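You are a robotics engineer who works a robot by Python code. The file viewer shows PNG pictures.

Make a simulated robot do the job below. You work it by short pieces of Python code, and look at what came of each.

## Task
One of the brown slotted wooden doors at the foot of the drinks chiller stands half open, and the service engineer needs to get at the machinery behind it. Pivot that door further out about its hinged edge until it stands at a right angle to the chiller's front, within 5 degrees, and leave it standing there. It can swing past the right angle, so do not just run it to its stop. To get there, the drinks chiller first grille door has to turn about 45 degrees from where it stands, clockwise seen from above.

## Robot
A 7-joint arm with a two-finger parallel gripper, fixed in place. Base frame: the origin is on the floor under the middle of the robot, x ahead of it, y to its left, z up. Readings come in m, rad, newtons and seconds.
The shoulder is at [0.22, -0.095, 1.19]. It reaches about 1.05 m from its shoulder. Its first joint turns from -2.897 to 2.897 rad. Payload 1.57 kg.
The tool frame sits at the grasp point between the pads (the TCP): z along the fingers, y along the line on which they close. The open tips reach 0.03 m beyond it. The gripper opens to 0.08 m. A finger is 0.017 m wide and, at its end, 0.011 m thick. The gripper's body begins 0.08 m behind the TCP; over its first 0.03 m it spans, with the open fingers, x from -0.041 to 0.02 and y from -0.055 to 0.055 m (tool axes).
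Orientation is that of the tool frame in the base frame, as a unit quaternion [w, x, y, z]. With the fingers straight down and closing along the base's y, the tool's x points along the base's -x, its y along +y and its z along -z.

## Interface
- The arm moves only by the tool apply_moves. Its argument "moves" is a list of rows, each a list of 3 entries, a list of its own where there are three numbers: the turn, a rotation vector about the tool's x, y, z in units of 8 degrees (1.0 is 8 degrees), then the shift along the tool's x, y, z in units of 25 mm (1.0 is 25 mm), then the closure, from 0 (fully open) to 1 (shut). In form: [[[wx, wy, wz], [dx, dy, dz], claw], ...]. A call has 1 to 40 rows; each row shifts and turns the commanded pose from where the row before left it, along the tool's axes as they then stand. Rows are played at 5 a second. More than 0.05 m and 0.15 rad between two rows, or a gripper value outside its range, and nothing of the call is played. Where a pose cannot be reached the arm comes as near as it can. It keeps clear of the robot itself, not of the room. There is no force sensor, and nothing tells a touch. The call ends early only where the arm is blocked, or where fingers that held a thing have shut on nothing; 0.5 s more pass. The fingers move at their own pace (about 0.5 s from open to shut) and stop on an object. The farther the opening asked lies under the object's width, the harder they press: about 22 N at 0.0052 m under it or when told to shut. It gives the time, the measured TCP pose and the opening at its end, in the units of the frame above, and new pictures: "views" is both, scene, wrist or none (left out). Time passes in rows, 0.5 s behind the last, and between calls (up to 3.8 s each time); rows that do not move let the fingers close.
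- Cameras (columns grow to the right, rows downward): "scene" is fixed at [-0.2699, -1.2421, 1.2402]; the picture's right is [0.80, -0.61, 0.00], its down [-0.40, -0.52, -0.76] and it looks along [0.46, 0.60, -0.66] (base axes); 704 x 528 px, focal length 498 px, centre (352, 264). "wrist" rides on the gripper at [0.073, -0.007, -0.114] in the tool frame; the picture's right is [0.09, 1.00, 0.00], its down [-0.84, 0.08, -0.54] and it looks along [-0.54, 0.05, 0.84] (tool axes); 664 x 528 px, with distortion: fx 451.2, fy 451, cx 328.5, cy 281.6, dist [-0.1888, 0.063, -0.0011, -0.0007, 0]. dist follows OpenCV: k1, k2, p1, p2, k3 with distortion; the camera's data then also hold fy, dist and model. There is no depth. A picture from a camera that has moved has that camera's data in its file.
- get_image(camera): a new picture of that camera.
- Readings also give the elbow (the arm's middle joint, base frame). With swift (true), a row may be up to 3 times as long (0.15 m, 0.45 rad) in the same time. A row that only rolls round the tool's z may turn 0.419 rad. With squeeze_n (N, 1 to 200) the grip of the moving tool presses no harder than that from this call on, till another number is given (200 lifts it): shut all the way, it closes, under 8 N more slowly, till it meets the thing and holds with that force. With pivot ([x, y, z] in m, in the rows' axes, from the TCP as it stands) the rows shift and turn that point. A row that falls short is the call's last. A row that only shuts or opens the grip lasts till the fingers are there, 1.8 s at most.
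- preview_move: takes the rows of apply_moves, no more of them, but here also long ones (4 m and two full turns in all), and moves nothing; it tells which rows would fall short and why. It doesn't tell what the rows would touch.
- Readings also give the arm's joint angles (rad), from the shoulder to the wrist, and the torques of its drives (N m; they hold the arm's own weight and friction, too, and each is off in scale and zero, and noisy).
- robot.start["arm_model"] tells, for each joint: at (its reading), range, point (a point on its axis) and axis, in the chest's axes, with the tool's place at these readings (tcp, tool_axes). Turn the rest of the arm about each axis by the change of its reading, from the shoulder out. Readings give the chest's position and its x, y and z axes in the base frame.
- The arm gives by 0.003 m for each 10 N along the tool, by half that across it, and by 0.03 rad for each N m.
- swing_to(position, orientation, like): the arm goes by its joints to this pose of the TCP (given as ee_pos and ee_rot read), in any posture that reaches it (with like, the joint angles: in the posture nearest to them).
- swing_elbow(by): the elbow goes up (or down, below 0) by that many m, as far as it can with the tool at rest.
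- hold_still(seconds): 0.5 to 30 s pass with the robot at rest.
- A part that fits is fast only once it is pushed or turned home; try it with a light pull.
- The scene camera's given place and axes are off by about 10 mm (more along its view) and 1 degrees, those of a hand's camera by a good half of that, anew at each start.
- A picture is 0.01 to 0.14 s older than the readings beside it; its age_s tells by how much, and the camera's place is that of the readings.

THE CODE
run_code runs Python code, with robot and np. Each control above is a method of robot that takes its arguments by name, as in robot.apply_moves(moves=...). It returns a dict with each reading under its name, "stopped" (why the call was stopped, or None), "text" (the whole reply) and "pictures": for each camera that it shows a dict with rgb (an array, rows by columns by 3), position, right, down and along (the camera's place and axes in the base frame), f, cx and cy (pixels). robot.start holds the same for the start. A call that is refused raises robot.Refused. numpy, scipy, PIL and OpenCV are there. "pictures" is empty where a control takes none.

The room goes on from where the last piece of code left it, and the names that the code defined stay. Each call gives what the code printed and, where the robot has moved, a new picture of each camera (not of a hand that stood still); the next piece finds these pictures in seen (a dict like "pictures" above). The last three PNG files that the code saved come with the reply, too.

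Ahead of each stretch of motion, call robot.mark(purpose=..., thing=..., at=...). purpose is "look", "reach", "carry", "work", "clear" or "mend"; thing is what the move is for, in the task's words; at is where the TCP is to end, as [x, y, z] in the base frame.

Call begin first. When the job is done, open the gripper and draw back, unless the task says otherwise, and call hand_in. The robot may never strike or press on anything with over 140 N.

Request:
begin()

```text
The code runs in /workdir/runs/start0.
time_s: 0.0
ee_pos: [0.1503, -0.5568, 0.8742]
ee_rot: [0.0, 0.001, 1.0, 0.001]
finger_gap: 0.0802
joint angles: [1.733, 0.791, 0.016, 2.122, -0.113, 0.264, -1.742]
joint torques: [0.01, -26.26, 0.4, -2.81, -0.12, -0.04, 0.2]
elbow: [0.1639, -0.4238, 1.4672]
chest position: [0.2203, -0.0018, 1.1906]
chest axes: [[1.0, -0.0004, -0.0005], [0.0004, 1.0, 0.0018], [0.0005, -0.0018, 1.0]]
at 0 s; pictures: scene, wrist
```

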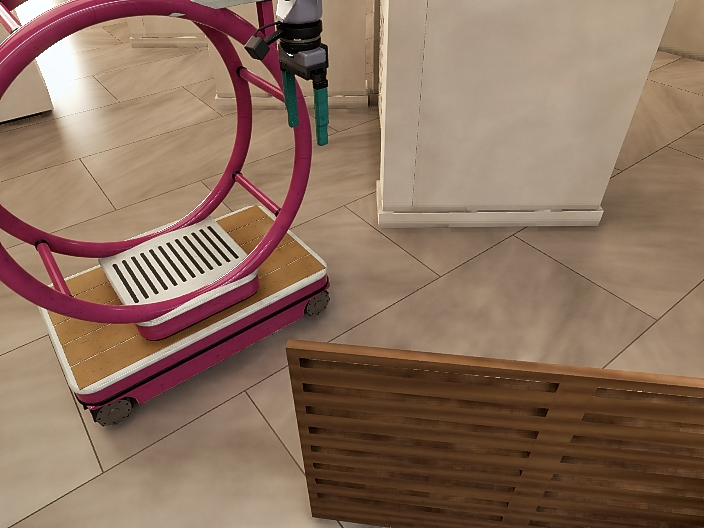

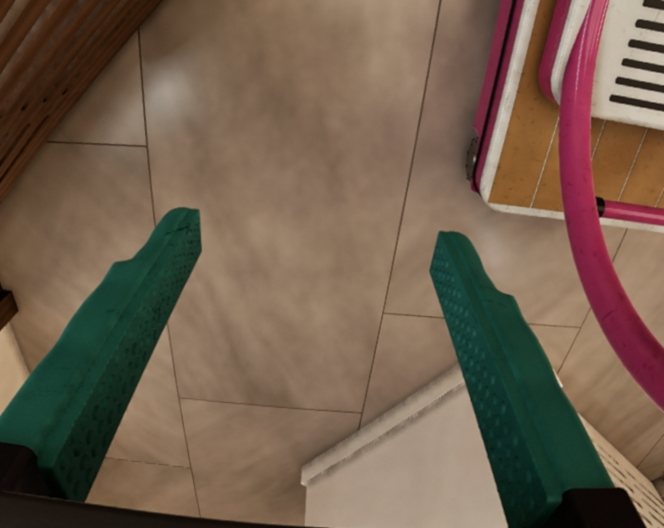

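```python
import pprint
s=robot.start
for k,v in s.items():
    if k=='pictures':
        for c,p in v.items():
            print(c,{kk:(vv if kk!='rgb' else vv.shape) for kk,vv in p.items()})
    else: print(k, v)
from PIL import Image
for c,p in s['pictures'].items():
    im=Image.fromarray(p['rgb']); im.resize((im.width*2,im.height*2),Image.LANCZOS).save(f'{c}0.png')
```

```text
stopped None
text time_s: 0.0
ee_pos: [0.1503, -0.5568, 0.8742]
ee_rot: [0.0, 0.001, 1.0, 0.001]
finger_gap: 0.0802
joint angles: [1.733, 0.791, 0.016, 2.122, -0.113, 0.264, -1.742]
joint torques: [0.01, -26.26, 0.4, -2.81, -0.12, -0.04, 0.2]
elbow: [0.1639, -0.4238, 1.4672]
chest position: [0.2203, -0.0018, 1.1906]
chest axes: [[1.0, -0.0004, -0.0005], [0.0004, 1.0, 0.0018], [0.0005, -0.0018, 1.0]]
time_s 0.0
ee_pos [0.1503, -0.5568, 0.8742]
ee_rot [0.0, 0.001, 1.0, 0.001]
finger_gap 0.0802
joint angles [1.733, 0.791, 0.016, 2.122, -0.113, 0.264, -1.742]
joint torques [0.01, -26.26, 0.4, -2.81, -0.12, -0.04, 0.2]
elbow [0.1639, -0.4238, 1.4672]
chest position [0.2203, -0.0018, 1.1906]
chest axes [[1.0, -0.0004, -0.0005], [0.0004, 1.0, 0.0018], [0.0005, -0.0018, 1.0]]
scene {'position': array([-0.2699, -1.2421,  1.2402]), 'right': array([ 0.7956, -0.6058,  0.    ]), 'down': array([-0.3969, -0.5211, -0.7556]), 'along': array([ 0.4578,  0.6011, -0.655 ]), 'f': 497.9, 'cx': 352.0, 'cy': 264.0, 'age_s': 0.068, 'rgb': (528, 704, 3)}
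wrist {'position': array([ 0.0782, -0.5623,  0.9875]), 'right': array([-9.070e-02,  9.958e-01,  5.000e-04]), 'down': array([0.8374, 0.076 , 0.5415]), 'along': array([ 0.5391,  0.0496, -0.8407]), 'f': 451.2, 'cx': 328.5, 'cy': 281.6, 'fy': 451.0, 'dist': array([-0.1888,  0.063 , -0.0011, -0.0007,  0.    ]), 'model': 'radial', 'age_s': 0.091, 'rgb': (528, 664, 3)}
arm_model {'at': [1.73398, 0.79098, 0.01536, 2.12249, -0.11414, 0.26337, -1.74201], 'range': [[-2.86234, 2.86234], [-1.46608, 2.05949], [-2.56563, 2.56563], [0.03491, 2.56563], [-2.86234, 2.86234], [-2.86234, 2.86234], [-3.00197, 3.00197]], 'point': [[-0.0006, -0.0932, -0.1492], [-0.0006, -0.0929, 0.0008], [-0.0157, -0.1842, 0.0926], [-0.055, -0.4256, 0.2781], [-0.064, -0.4926, 0.1672], [-0.0701, -0.5521, -0.0879], [-0.07, -0.5522, -0.1579]], 'axis': [[0.0005, -0.0018, -1.0], [0.9867, -0.1624, 0.0008], [-0.1159, -0.7004, 0.7043], [0.9884, -0.1517, 0.0117], [-0.0233, -0.227, -0.9736], [0.8535, -0.1492, -0.4993], [0.0006, -0.0023, -1.0]], 'slides': [False, False, False, False, False, False, False], 'tcp': [-0.0699, -0.5526, -0.3129], 'tool_axes': [[-1.0, 0.0005, -0.0006], [0.0005, 1.0, -0.0023], [0.0006, -0.0023, -1.0]]}
at 0 s; pictures: scene0.png, wrist0.png
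```

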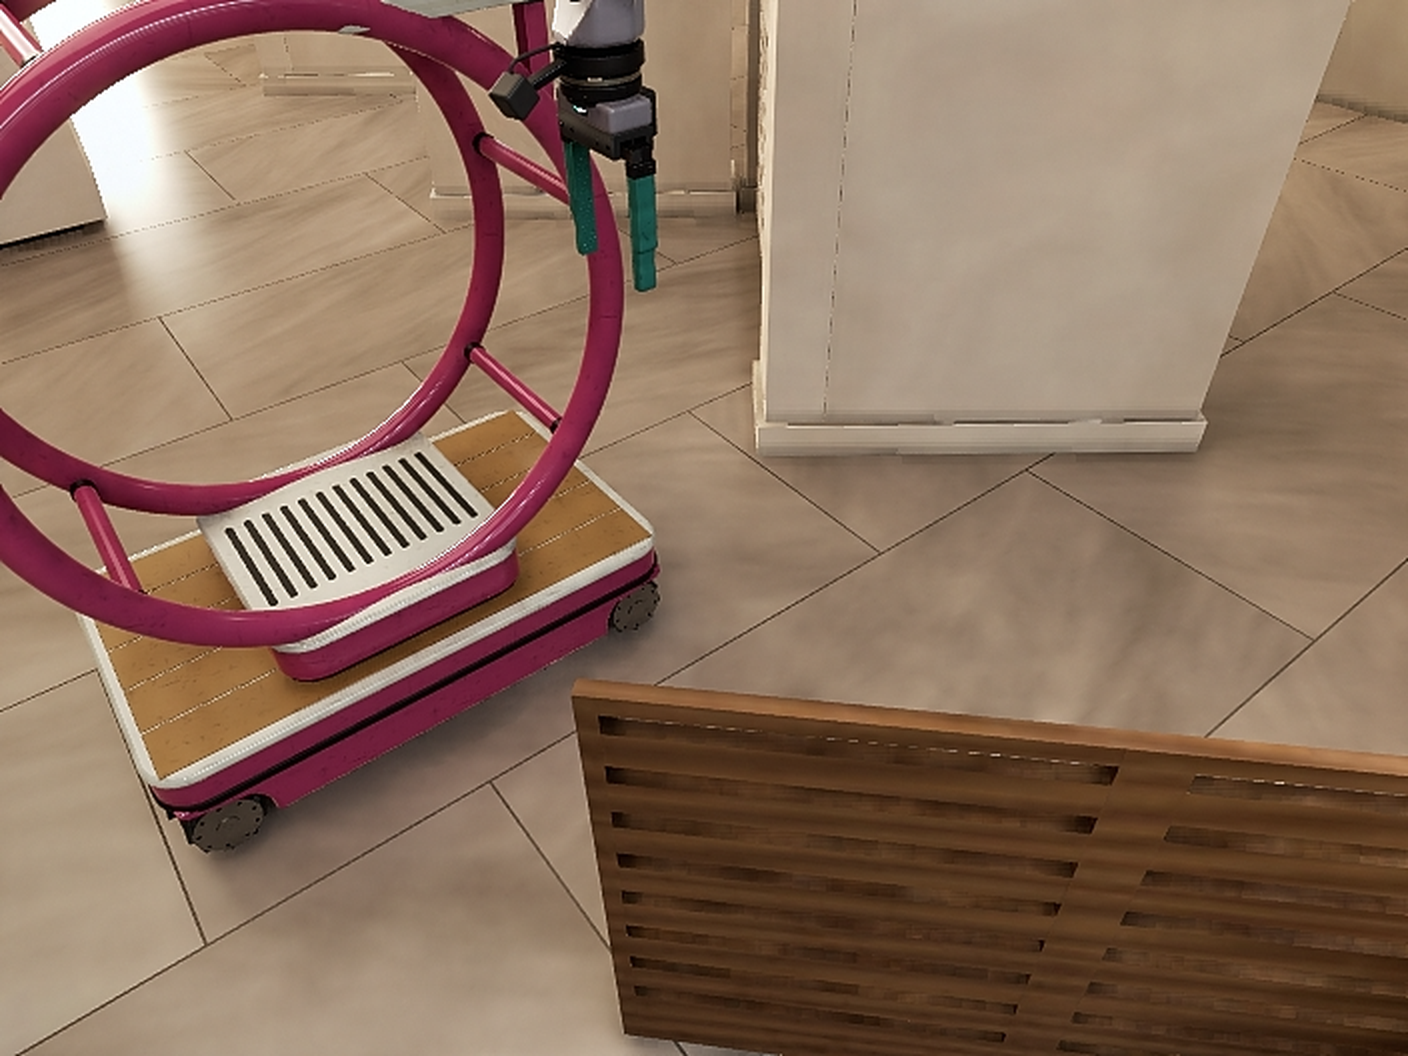

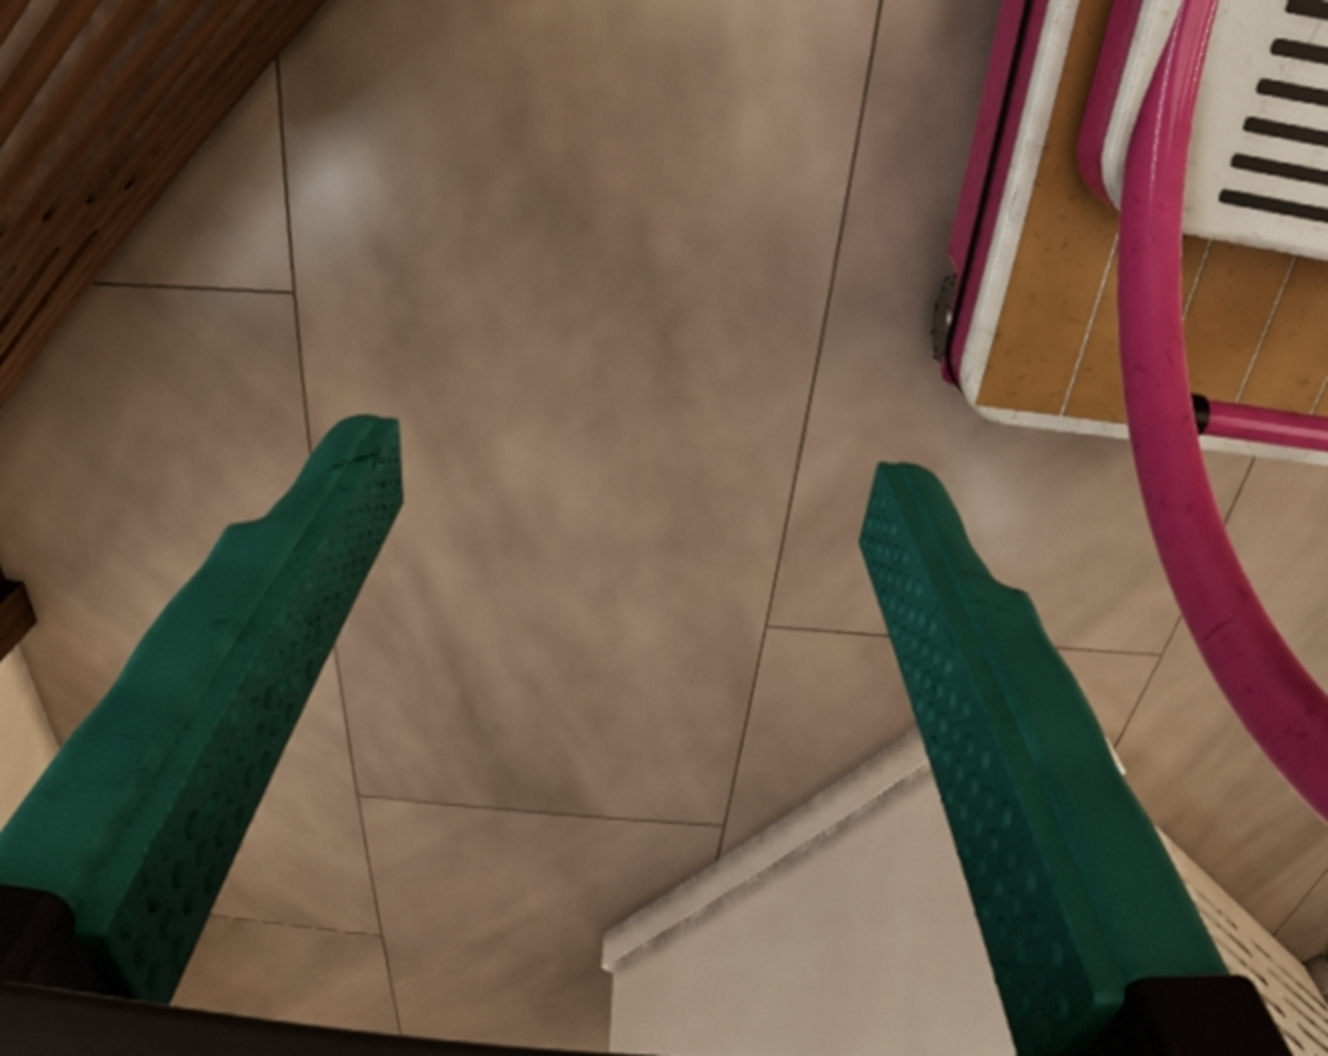

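```python
import cv2
from scipy.spatial.transform import Rotation as Rot
np.set_printoptions(precision=4,suppress=True)
def ray(p,u,v):
    if 'dist' in p:
        K=np.array([[p['f'],0,p['cx']],[0,p['fy'],p['cy']],[0,0,1]])
        x,y=cv2.undistortPointsIter(np.array([[[u,v]]],float),K,np.array(p['dist']),None,None,(3,100,1e-9))[0,0]
    else: x,y=(u-p['cx'])/p['f'],(v-p['cy'])/p['f']
    d=np.array(p['along'])+x*np.array(p['right'])+y*np.array(p['down'])
    return np.array(p['position']),d/np.linalg.norm(d)
def onz(p,u,v,z):
    o,d=ray(p,u,v); return o+d*(z-o[2])/d[2]
def proj(p,X):
    X=np.atleast_2d(X)-p['position']
    c=np.stack([X@p['right'],X@p['down'],X@p['along']],1)
    if 'dist' in p:
        K=np.array([[p['f'],0,p['cx']],[0,p['fy'],p['cy']],[0,0,1]])
        return cv2.projectPoints(c,np.zeros(3),np.zeros(3),K,np.array(p['dist']))[0][:,0]
    return np.stack([p['cx']+p['f']*c[:,0]/c[:,2],p['cy']+p['f']*c[:,1]/c[:,2]],1)
S0=s['pictures']['scene'];W0=s['pictures']['wrist']
for z in (0,0.03,0.06,0.1,0.15):
    print('bottom z',z,onz(S0,312,516,z),onz(S0,388,527,z),'wrist',onz(W0,163,0,z),onz(W0,48,141,z),onz(W0,0,203,z))
for z in (0.4,0.45,0.5,0.55,0.6,0.65):
    print('top z',z,onz(S0,286.5,347,z),onz(S0,288,340,z),onz(S0,703,378,z),onz(S0,703,389,z))
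print('floor lines')
for a in [(139,32),(147,146),(179,398),(199,515)]: print(onz(W0,*a,0))
for a in [(440,0),(384,313),(361,413)]: print(onz(W0,*a,0))
print('post',onz(W0,17,310,0),onz(W0,12,291,0),onz(W0,10,322,0),onz(W0,30,372,0))
print('pillar',onz(S0,378,228,0),onz(S0,599,226,0),onz(W0,301,468,0),onz(W0,458,364,0))
def crop(p,box,k,name,gain=1):
    a=p['rgb'] if isinstance(p,dict) else p
    im=Image.fromarray(np.clip(a.astype(float)*gain,0,255).astype(np.uint8)).crop(box); im.resize((im.width*k,im.height*k),Image.BICUBIC).save(name)
crop(W0,(0,0,220,440),3,'a.png',1.8)
crop(S0,(260,320,420,528),5,'b.png',1.3)
```

```text
bottom z 0 [-0.0392 -0.7806  0.    ] [ 0.0897 -0.9103 -0.    ] wrist [ 0.0784 -0.8917  0.    ] [ 0.3821 -1.1916  0.    ] [ 0.5494 -1.3654  0.    ]
bottom z 0.03 [-0.0448 -0.7918  0.03  ] [ 0.081  -0.9183  0.03  ] wrist [ 0.0784 -0.8817  0.03  ] [ 0.3729 -1.1725  0.03  ] [ 0.5351 -1.341   0.03  ]
bottom z 0.06 [-0.0503 -0.8029  0.06  ] [ 0.0723 -0.9263  0.06  ] wrist [ 0.0784 -0.8717  0.06  ] [ 0.3637 -1.1534  0.06  ] [ 0.5208 -1.3166  0.06  ]
bottom z 0.1 [-0.0578 -0.8178  0.1   ] [ 0.0607 -0.937   0.1   ] wrist [ 0.0784 -0.8583  0.1   ] [ 0.3513 -1.1279  0.1   ] [ 0.5017 -1.284   0.1   ]
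bottom z 0.15 [-0.0671 -0.8364  0.15  ] [ 0.0462 -0.9504  0.15  ] wrist [ 0.0784 -0.8416  0.15  ] [ 0.336 -1.096  0.15 ] [ 0.4778 -1.2434  0.15  ]
top z 0.4 [ 0.0388 -0.6031  0.4   ] [ 0.0518 -0.5883  0.4   ] [ 0.6716 -1.1866  0.4   ] [ 0.6442 -1.1991  0.4   ]
top z 0.45 [ 0.0205 -0.6411  0.45  ] [ 0.0327 -0.6272  0.45  ] [ 0.6155 -1.1899  0.45  ] [ 0.5898 -1.2017  0.45  ]
top z 0.5 [ 0.0021 -0.6792  0.5   ] [ 0.0135 -0.6661  0.5   ] [ 0.5595 -1.1932  0.5   ] [ 0.5354 -1.2042  0.5   ]
top z 0.55 [-0.0163 -0.7172  0.55  ] [-0.0056 -0.705   0.55  ] [ 0.5035 -1.1965  0.55  ] [ 0.481  -1.2068  0.55  ]
top z 0.6 [-0.0347 -0.7552  0.6   ] [-0.0248 -0.7439  0.6   ] [ 0.4475 -1.1998  0.6   ] [ 0.4266 -1.2094  0.6   ]
top z 0.65 [-0.053  -0.7932  0.65  ] [-0.0439 -0.7828  0.65  ] [ 0.3914 -1.2031  0.65  ] [ 0.3722 -1.2119  0.65  ]
floor lines
[ 0.141  -0.9456 -0.    ]
[ 0.3844 -0.9471  0.    ]
[ 1.2045 -0.9472  0.    ]
[ 1.9634 -0.9536  0.    ]
[ 0.0339 -0.3446  0.    ]
[ 0.7996 -0.3434 -0.    ]
[ 1.2123 -0.3514  0.    ]
post [ 0.8968 -1.4198  0.    ] [ 0.8276 -1.4143  0.    ] [ 0.947  -1.4601  0.    ] [ 1.1579 -1.4581  0.    ]
pillar [0.8209 0.0121 0.    ] [ 1.5629 -0.5355  0.    ] [ 1.543  -0.5308  0.    ] [ 0.9721 -0.0862 -0.    ]
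at 0 s; pictures: a.png, b.png
```

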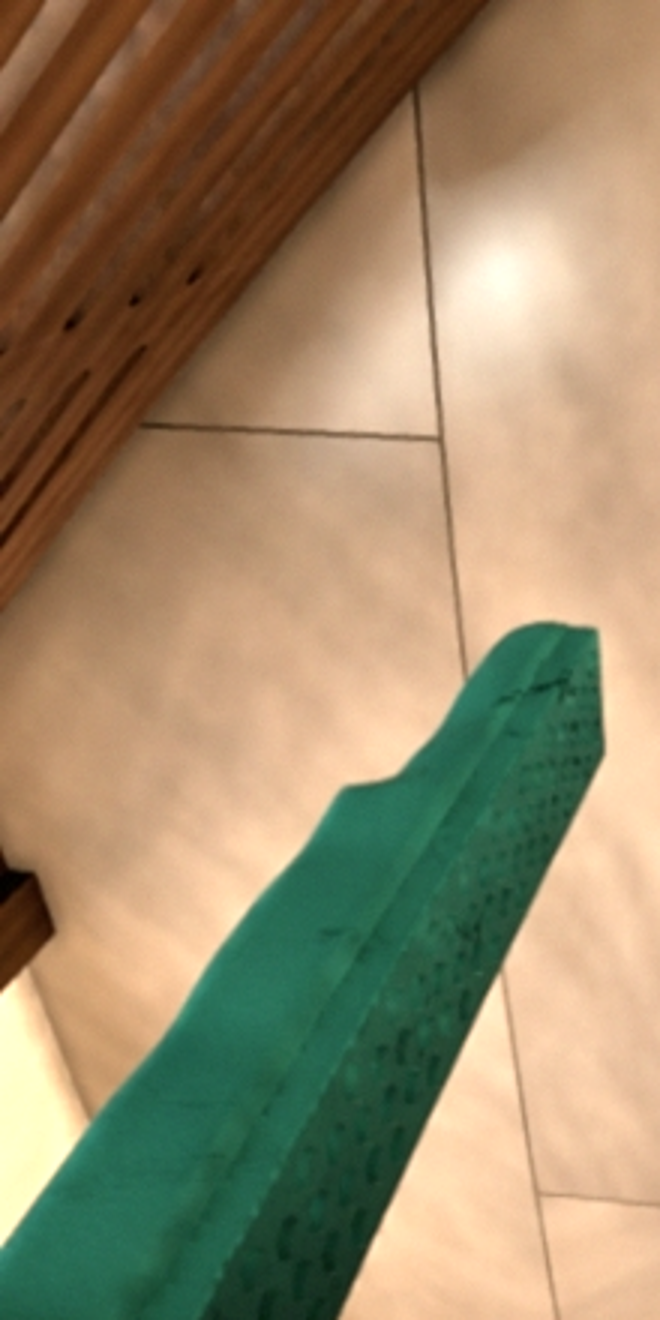

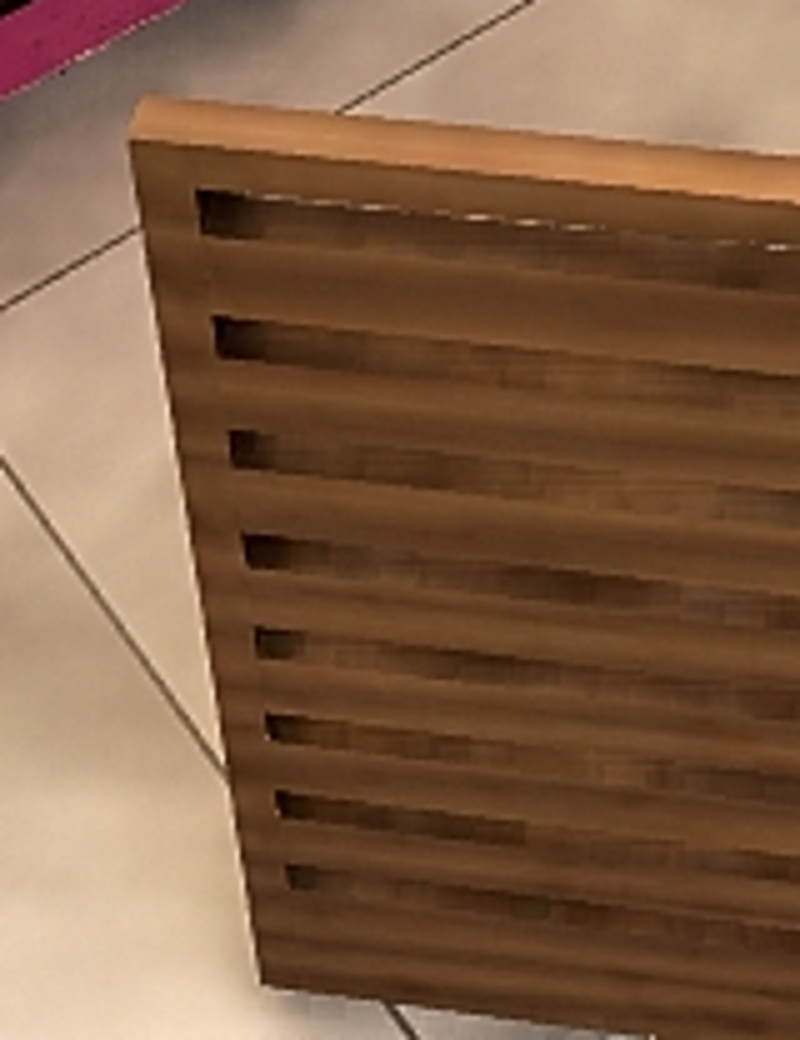

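```python
def Rq(q): return Rot.from_quat([q[1],q[2],q[3],q[0]])
Rdown=Rot.from_matrix(np.diag([-1,1,-1.]))
def Ryaw(deg): return Rot.from_euler('z',deg,degrees=True)*Rdown
def rows_from(p0,R0,poses):
    rows=[];p=np.array(p0,float);R=R0
    for (p1,R1,c) in poses:
        w=(R.inv()*R1).as_rotvec()/np.radians(8); d=R.inv().apply(np.array(p1)-p)/0.025
        rows.append([w.tolist(),d.tolist(),float(c)]); p=np.array(p1);R=R1
    return rows
def ease(n):
    t=np.arange(1,n+1)/n; return 3*t**2-2*t**3
def line(p0,R0,p1,R1,n,c):
    rv=(R0.inv()*R1).as_rotvec()
    return [(np.array(p0)+(np.array(p1)-np.array(p0))*t,R0*Rot.from_rotvec(rv*t),c) for t in ease(n)]
p0=np.array(s['ee_pos']);R0=Rq(s['ee_rot'])
pre=np.array([0.012,-0.828,0.745])
rows=rows_from(p0,R0,line(p0,R0,pre,Ryaw(-45),13,0))
print(robot.preview_move(moves=rows)['text'])
# whole job preview with a rough hinge
H=np.array([0.63,-1.45,0]);g=np.array([0.012,-0.828,0.625])
poses=[(pre,Ryaw(-45),0),(g,Ryaw(-45),0)]+[(H+Rot.from_euler('z',-a,degrees=True).apply(g-H),Ryaw(-45-a),0) for a in np.arange(3,49,3)]
print(robot.preview_move(moves=rows_from(p0,R0,poses))['text'])
print(onz(S0,560,383,0.61),onz(S0,597,387,0.61),onz(S0,299,358,0.61))
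```

```text
every row is in reach
would fall short: row 2 (row 2: the arm is stretched; short by 0.018 m and 0.0 rad; another posture of the arm reaches the last pose)
[ 0.2545 -1.0736  0.61  ] [ 0.2926 -1.1116  0.61  ] [-0.0343 -0.794   0.61  ]
at 0 s; pictures: scene, wrist
```

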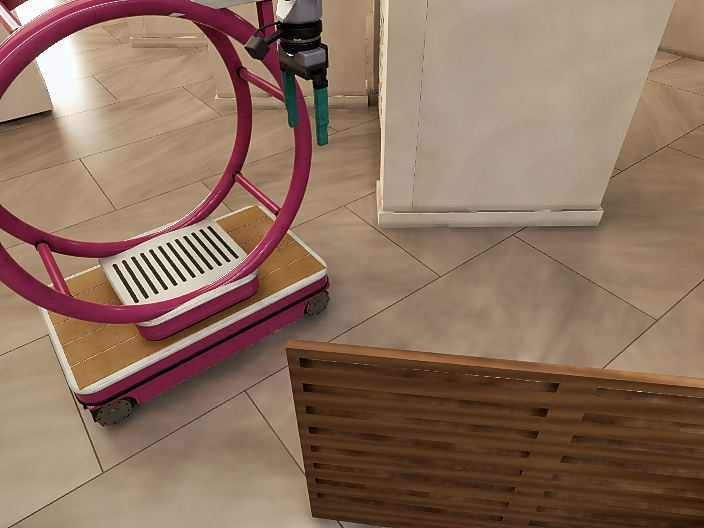

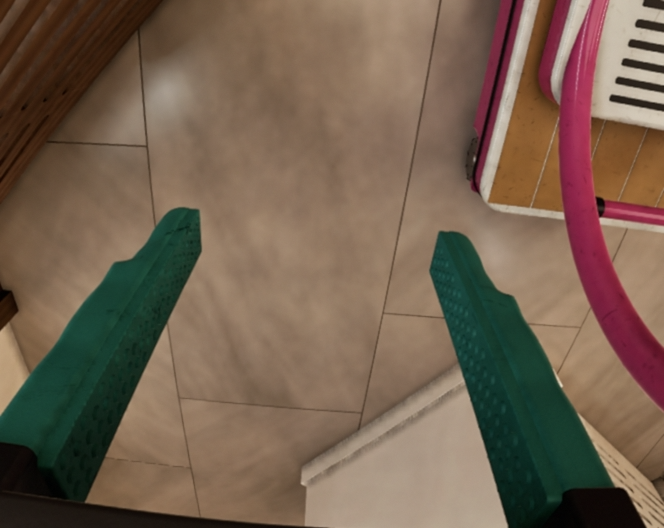

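```python
def Rg(yaw,tilt): return Ryaw(yaw)*Rot.from_euler('y',-tilt,degrees=True)
print(Rg(-45,30).as_matrix())
H=np.array([0.61,-1.43,0])
for tilt in (15,25,30,35):
  for g in (np.array([0.0,-0.818,0.615]),np.array([0.005,-0.828,0.60])):
    pre=g-Rg(-45,tilt).apply([0,0,0.13])
    poses=[(pre,Rg(-45,tilt),0),(g,Rg(-45,tilt),0)]+[(H+Rot.from_euler('z',-a,degrees=True).apply(g-H),Rg(-45-a,tilt),0) for a in np.arange(3,49,3)]
    print(tilt,g,pre,robot.preview_move(moves=rows_from(p0,R0,poses))['text'])
```

```text
[[-0.6124  0.7071  0.3536]
 [ 0.6124  0.7071 -0.3536]
 [-0.5    -0.     -0.866 ]]
15 [ 0.    -0.818  0.615] [-0.0238 -0.7942  0.7406] every row is in reach
15 [ 0.005 -0.828  0.6  ] [-0.0188 -0.8042  0.7256] every row is in reach
25 [ 0.    -0.818  0.615] [-0.0388 -0.7792  0.7328] every row is in reach
25 [ 0.005 -0.828  0.6  ] [-0.0338 -0.7892  0.7178] every row is in reach
30 [ 0.    -0.818  0.615] [-0.046  -0.772   0.7276] every row is in reach
30 [ 0.005 -0.828  0.6  ] [-0.041  -0.782   0.7126] every row is in reach
35 [ 0.    -0.818  0.615] [-0.0527 -0.7653  0.7215] every row is in reach
35 [ 0.005 -0.828  0.6  ] [-0.0477 -0.7753  0.7065] every row is in reach
at 0 s; pictures: scene, wrist
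```

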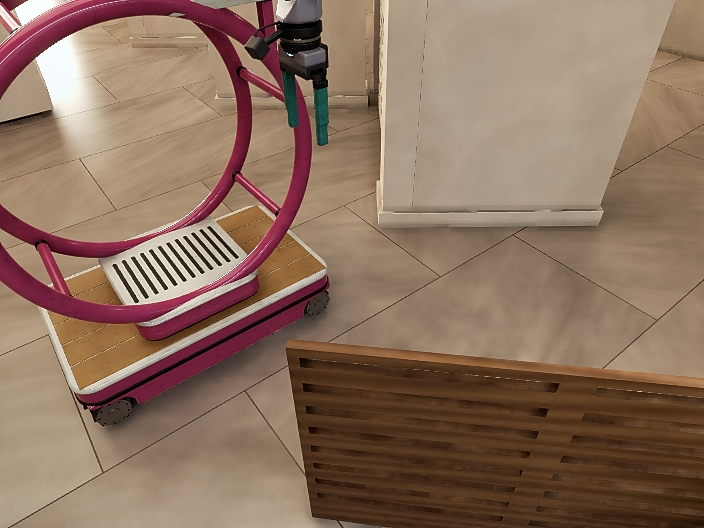

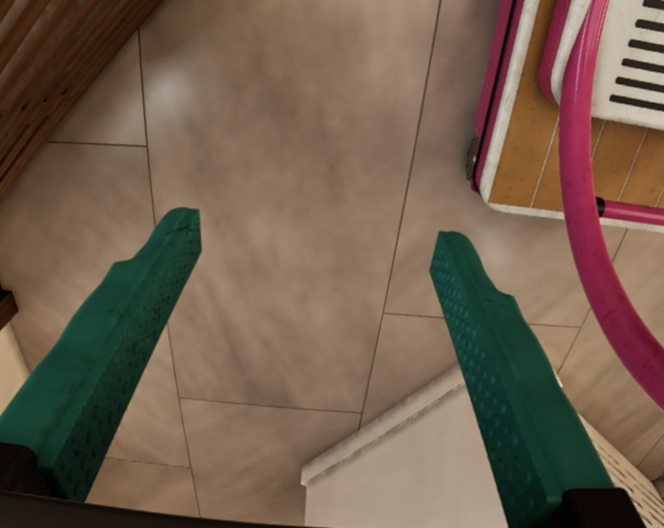

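```python
TILT=25
g=np.array([0.0,-0.818,0.615]);R1=Rg(-45,TILT)
pre=g-R1.apply([0,0,0.14])
robot.mark(purpose="reach",thing="drinks chiller first grille door",at=pre.tolist())
r1=robot.apply_moves(moves=rows_from(p0,R0,line(p0,R0,pre,R1,13,0)),views="both")
print(r1['text'])
S1=r1['pictures']['scene'];W1=r1['pictures']['wrist']
crop(W1,(0,0,664,528),2,'a.png',1.3)
```

```text
time_s: 3.7
ee_pos: [-0.041, -0.7749, 0.7437]
ee_rot: [0.2, 0.371, 0.903, -0.084]
finger_gap: 0.0802
joint angles: [2.234, 1.396, 0.314, 1.145, 0.075, 0.634, -1.772]
joint torques: [0.06, -35.72, 4.4, -5.41, 0.16, 0.01, 0.14]
elbow: [-0.0364, -0.4454, 1.2289]
joints allow a turn about the tool's z of: [5.411, -1.745]
chest position: [0.22, -0.0019, 1.1907]
chest axes: [[1.0, 0.0, -0.0003], [0.0, 1.0, 0.002], [0.0003, -0.002, 1.0]]
at 4 s; pictures: scene, wrist, a.png
```

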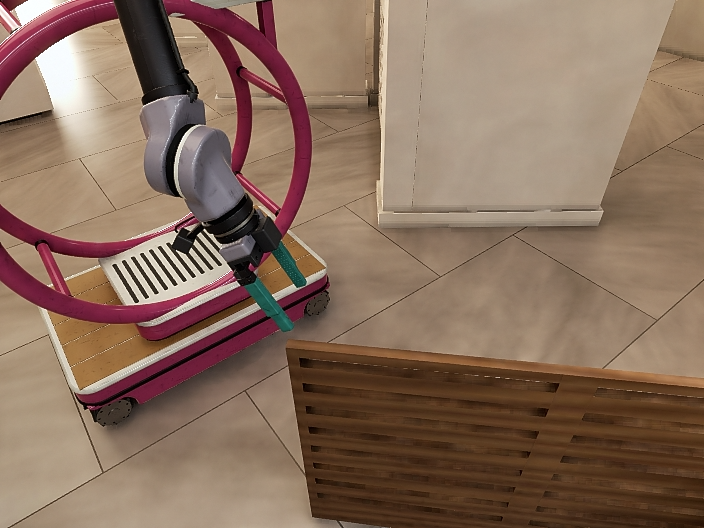

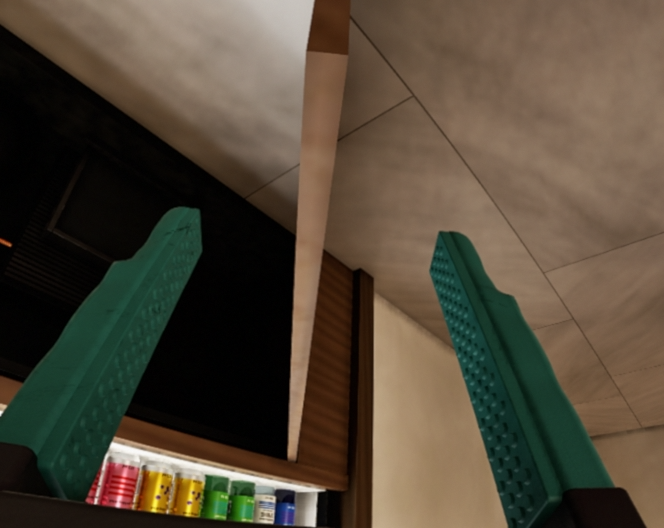

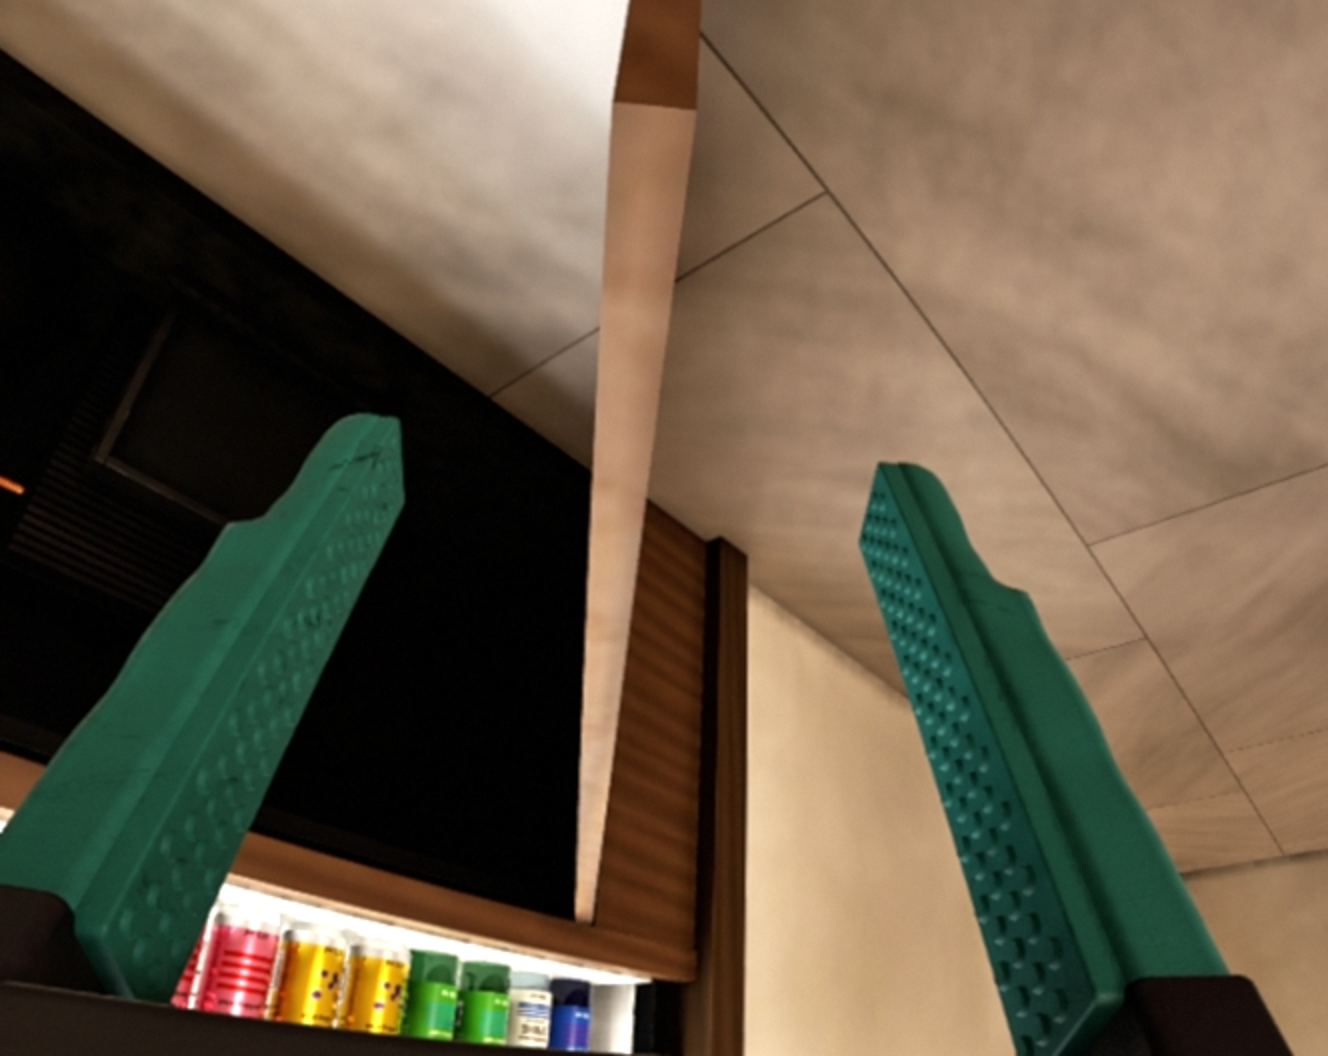

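```python
def tri(*obs):
    A=np.zeros((3,3));b=np.zeros(3);rs=[ray(*o) for o in obs]
    for o,d in rs:
        M=np.eye(3)-np.outer(d,d);A+=M;b+=M@o
    X=np.linalg.solve(A,b);return X,[round(float(np.linalg.norm(np.cross(X-o,d))),4) for o,d in rs]
print('corner in',tri((S1,285.5,347.5),(W1,306.5,50.5)))
print('corner out',tri((S1,288.3,339),(W1,347.5,54.5)))
for z in (0.61,0.62,0.63,0.64):
    print(z,onz(W1,306.5,50.5,z),onz(W1,347.5,54.5,z),onz(W1,287.5,459,z),onz(W1,296,461,z))
for z in (0,0.02):
    print('front foot',z,[onz(W1,*a,z) for a in [(0,24),(123,111),(246,198),(294,234),(324,249),(352,270),(360,268),(373,277),(374,292),(452,350)]])
print('tile',[onz(W1,*a,0) for a in [(351,17),(413,95.5),(544,272),(641,427),(246,198)]])
print('tile scene',[onz(S1,*a,0) for a in [(102,471.5),(246,390.5),(440,275.5),(514,235.5),(657,319),(605,367)]])
crop(W1,(230,400,390,528),6,'a.png',2)
crop(W1,(230,180,390,308),6,'b.png',2)
crop(W1,(280,20,380,100),8,'c.png',1.3)
```

```text
corner in (array([-0.0527, -0.7798,  0.6307]), [0.0047, 0.0047])
corner out (array([-0.0395, -0.7671,  0.6296]), [0.0045, 0.0045])
0.61 [-0.0499 -0.7881  0.61  ] [-0.0358 -0.7738  0.61  ] [ 0.704  -1.5399  0.61  ] [ 0.7345 -1.5391  0.61  ]
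0.62 [-0.0537 -0.7838  0.62  ] [-0.0402 -0.7702  0.62  ] [ 0.6637 -1.4991  0.62  ] [ 0.6927 -1.4984  0.62  ]
0.63 [-0.0574 -0.7794  0.63  ] [-0.0446 -0.7666  0.63  ] [ 0.6234 -1.4583  0.63  ] [ 0.6509 -1.4576  0.63  ]
0.64 [-0.0612 -0.7751  0.64  ] [-0.0491 -0.7629  0.64  ] [ 0.5831 -1.4175  0.64  ] [ 0.6092 -1.4169  0.64  ]
front foot 0 [array([-0.2697, -1.468 ,  0.    ]), array([ 0.0152, -1.4665,  0.    ]), array([ 0.392 , -1.4637,  0.    ]), array([ 0.5841, -1.4681,  0.    ]), array([ 0.6934, -1.4456,  0.    ]), array([ 0.8354, -1.4469,  0.    ]), array([ 0.8415, -1.4191,  0.    ]), array([ 0.91  , -1.4161,  0.    ]), array([ 0.9911, -1.4688,  0.    ]), array([ 1.6093, -1.4752,  0.    ])]
front foot 0.02 [array([-0.2662, -1.4492,  0.02  ]), array([ 0.0117, -1.4477,  0.02  ]), array([ 0.3793, -1.4449,  0.02  ]), array([ 0.5667, -1.4493,  0.02  ]), array([ 0.6732, -1.4273,  0.02  ]), array([ 0.8118, -1.4285,  0.02  ]), array([ 0.8178, -1.4014,  0.02  ]), array([ 0.8846, -1.3985,  0.02  ]), array([ 0.9637, -1.45  ,  0.02  ]), array([ 1.5668, -1.4562,  0.02  ])]
tile [array([ 0.1788, -0.944 ,  0.    ]), array([ 0.392 , -0.9461, -0.    ]), array([ 1.2218, -0.9395,  0.    ]), array([ 3.9291, -0.9463,  0.    ]), array([ 0.392 , -1.4637,  0.    ])]
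tile scene [array([-0.4068, -0.3622,  0.    ]), array([ 0.0048, -0.3669,  0.    ]), array([ 0.8168, -0.3532,  0.    ]), array([ 1.229 , -0.3626,  0.    ]), array([ 1.2438, -0.9525,  0.    ]), array([ 0.9224, -0.9586,  0.    ])]
at 4 s; pictures: a.png, b.png, c.png
```

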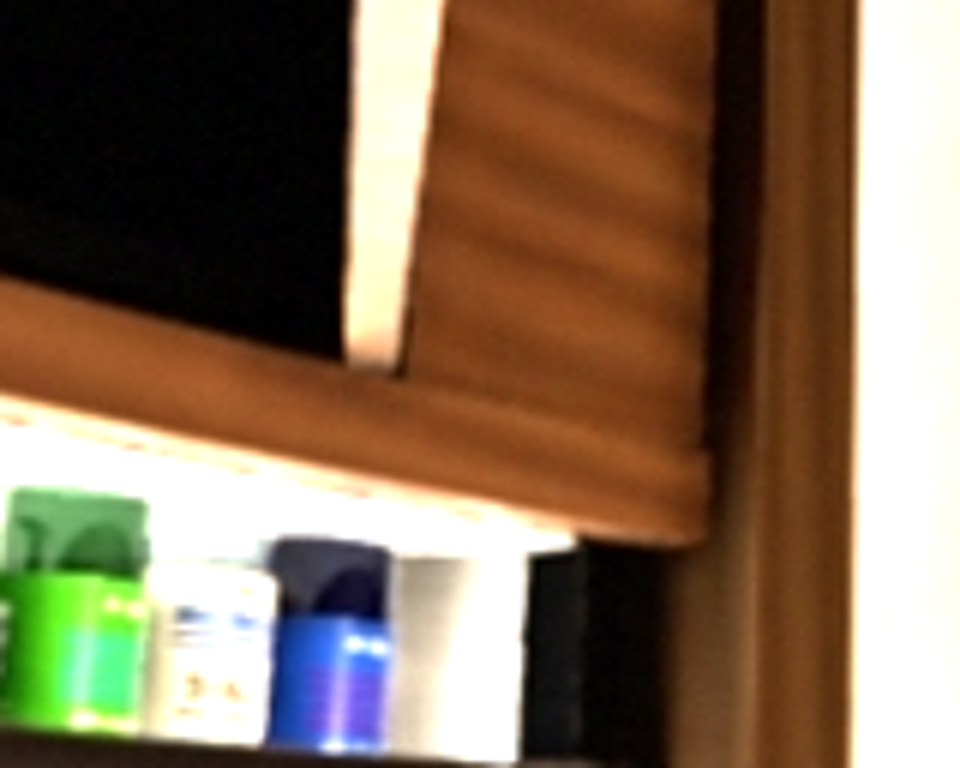

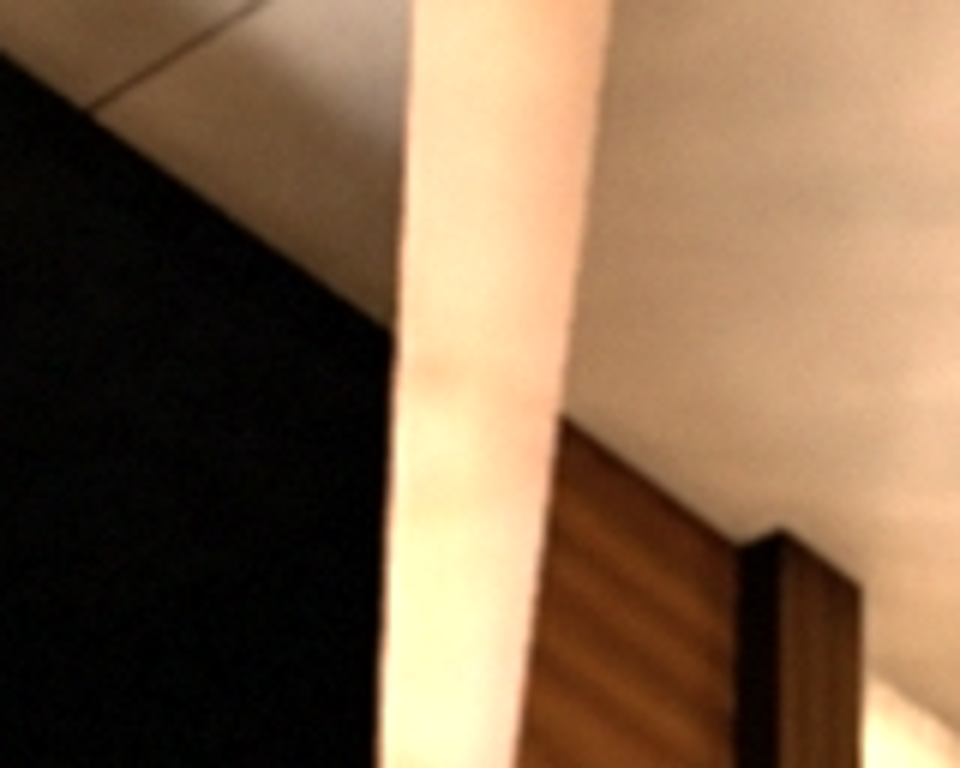

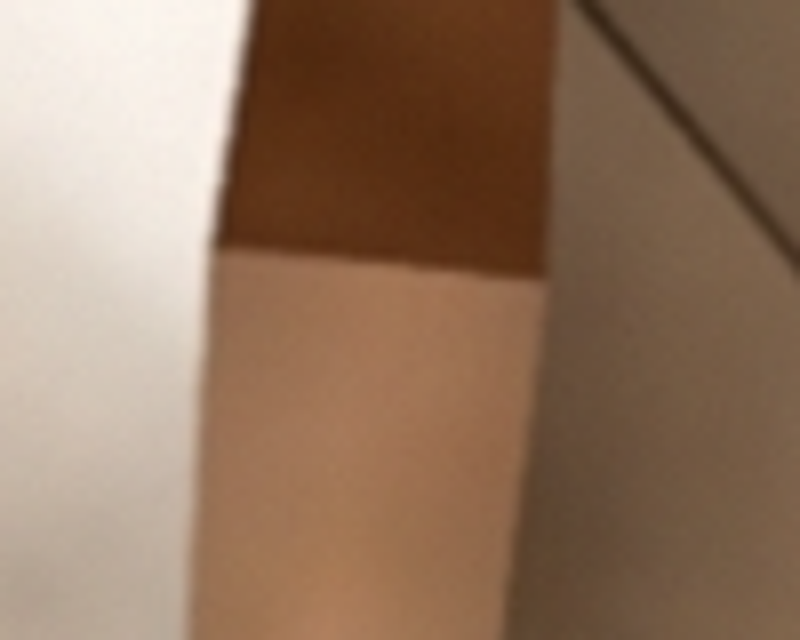

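```python
p1=np.array(r1['ee_pos']);Rm=Rq(r1['ee_rot'])
for y in (-0.04,0.04):
    print(proj(W1,p1+Rm.apply([[0.0085,y,0.03],[-0.0085,y,0.03]])))
print('seen tips: left (199,210),(201,249); right (439,231),(430,270)')
g=np.array([-0.001,-0.821,0.613]);H=np.array([0.633,-1.447,0])
def arc(g,H,A,n,c,yaw0=-45):
    return [(H+Rot.from_euler('z',-a,degrees=True).apply(g-H),Rg(yaw0-a,TILT),c) for a in A*ease(n)]
ps=arc(g,H,45,30,1)
print(ps[-1][0], max(np.linalg.norm(a[0]-b[0]) for a,b in zip(ps,ps[1:])))
print(robot.preview_move(moves=rows_from(pre,R1,[(g,R1,0)]+ps))['text'])
```

```text
[[215.6235 205.8665]
 [217.2205 248.4809]]
[[441.283  224.7546]
 [431.4857 265.4267]]
seen tips: left (199,210),(201,249); right (439,231),(430,270)
[ 0.6273 -0.556   0.613 ] 0.0349343355030661
every row is in reach
at 4 s; pictures: scene, wrist
```

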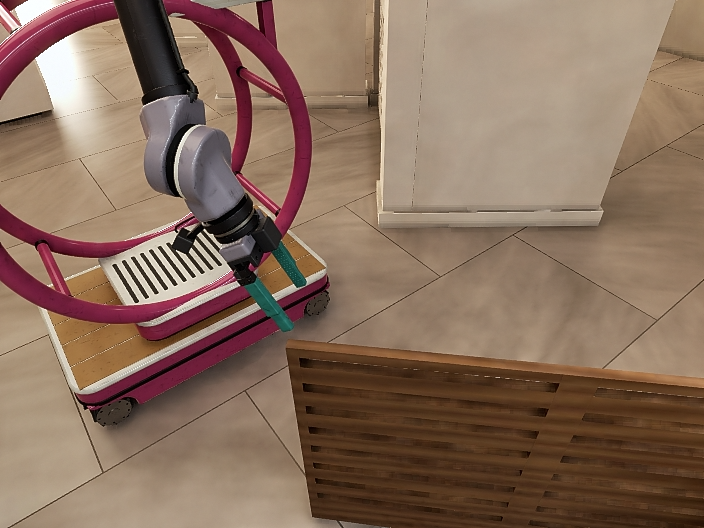

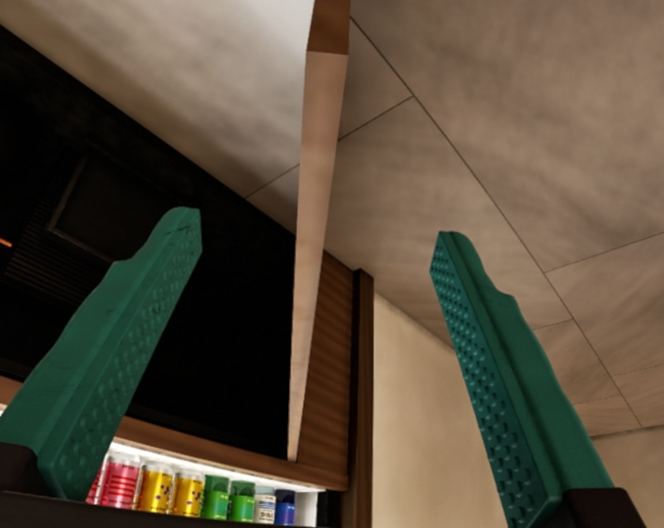

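```python
g=np.array([0.0,-0.820,0.613])
robot.mark(purpose="reach",thing="drinks chiller first grille door",at=g.tolist())
ps=line(pre,R1,g,R1,8,0)
ps=[(p,R,0.3*min(1,(i+1)/6)) for i,(p,R,c) in enumerate(ps)]+[(g,R1,1)]
r2=robot.apply_moves(moves=rows_from(pre,R1,ps),views="both",squeeze_n=14)
print(r2['text'])
S2=r2['pictures']['scene'];W2=r2['pictures']['wrist']
crop(W2,(0,0,664,528),2,'a.png',1.3)
crop(S2,(240,260,400,420),5,'b.png',1.2)
```

```text
time_s: 7.5
ee_pos: [-0.0016, -0.8185, 0.6147]
ee_rot: [0.201, 0.373, 0.902, -0.082]
finger_gap: 0.0179
joint angles: [2.079, 1.768, 0.286, 0.621, 0.042, 0.77, -1.749]
joint torques: [-1.66, -34.49, 2.92, -6.18, 0.33, 0.15, 0.19]
elbow: [0.0261, -0.4651, 1.0667]
joints allow a turn about the tool's z of: [5.061, -1.396]
chest position: [0.2201, -0.002, 1.1907]
chest axes: [[1.0, 0.0, -0.0003], [0.0, 1.0, 0.002], [0.0003, -0.002, 1.0]]
at 8 s; pictures: scene, wrist, a.png, b.png
```

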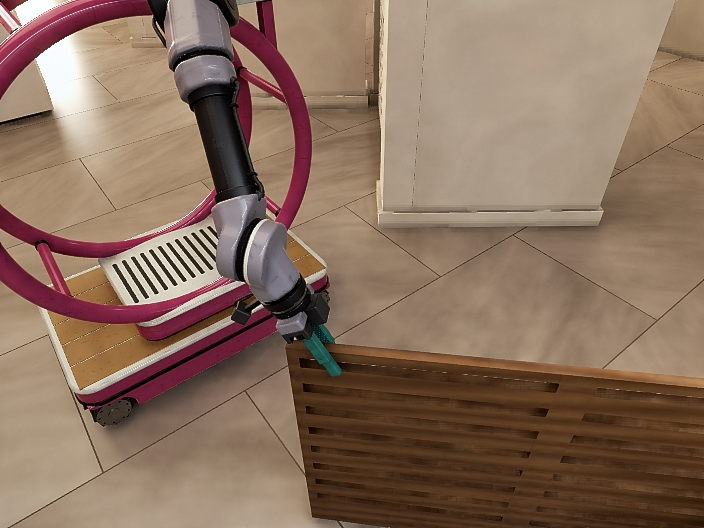

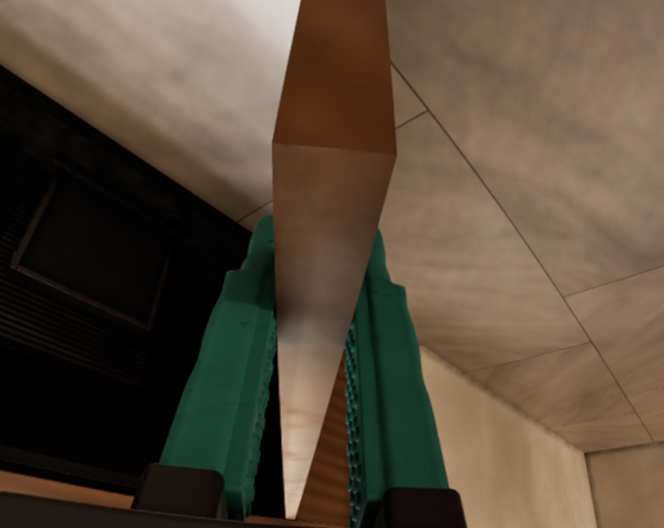

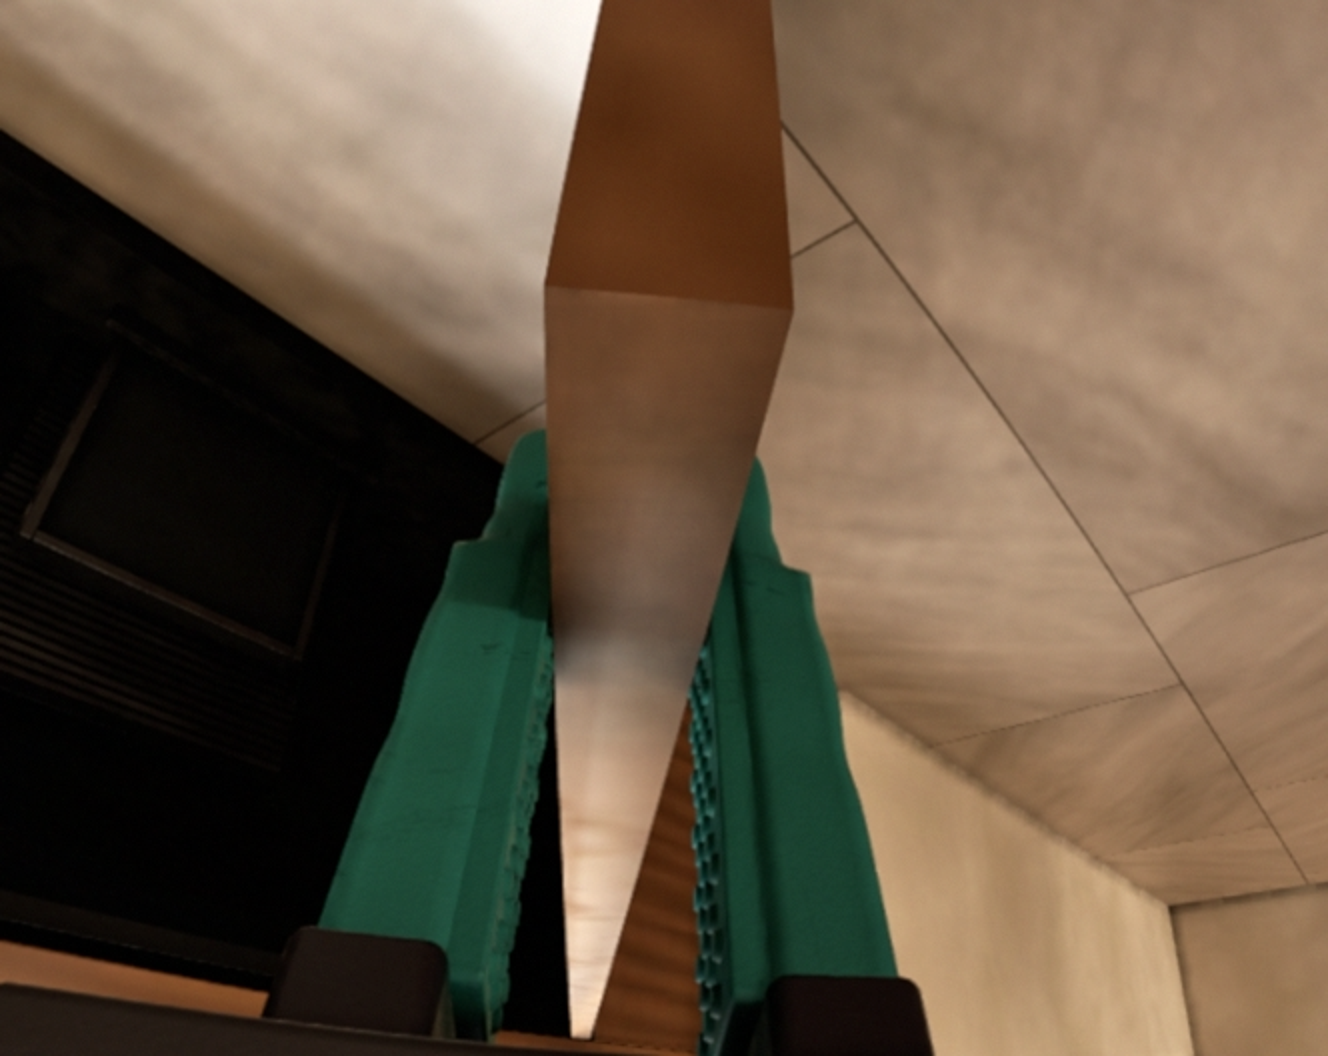

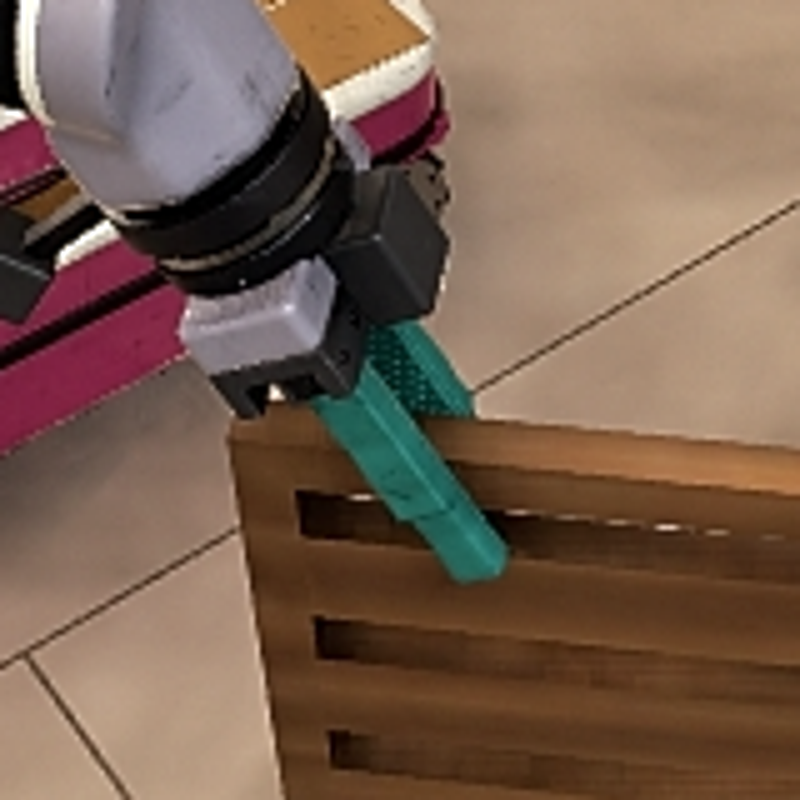

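```python
print(tri((W1,306.8,50.7),(W2,272.5,142)),tri((W1,347.8,54.5),(W2,396,154.5)))
print(tri((W1,287.5,461),(W2,285,518.5)),tri((W1,296,461.5),(W2,295.5,519)))
print([onz(W2,*a,0) for a in [(0,64),(237,221),(427.5,110),(565,297)]])
crop(W2,(250,480,350,528),8,'a.png',1.3)
```

```text
(array([-0.0602, -0.7772,  0.6358]), [0.0008, 0.0008]) (array([-0.0463, -0.7654,  0.6338]), [0.0003, 0.0003])
(array([ 0.6214, -1.4577,  0.6349]), [0.0013, 0.0013]) (array([ 0.6366, -1.4438,  0.6346]), [0.0002, 0.0002])
[array([-0.1847, -1.4673,  0.    ]), array([ 0.3877, -1.4653,  0.    ]), array([ 0.3916, -0.9467,  0.    ]), array([ 1.2309, -0.938 ,  0.    ])]
at 8 s; pictures: a.png
```

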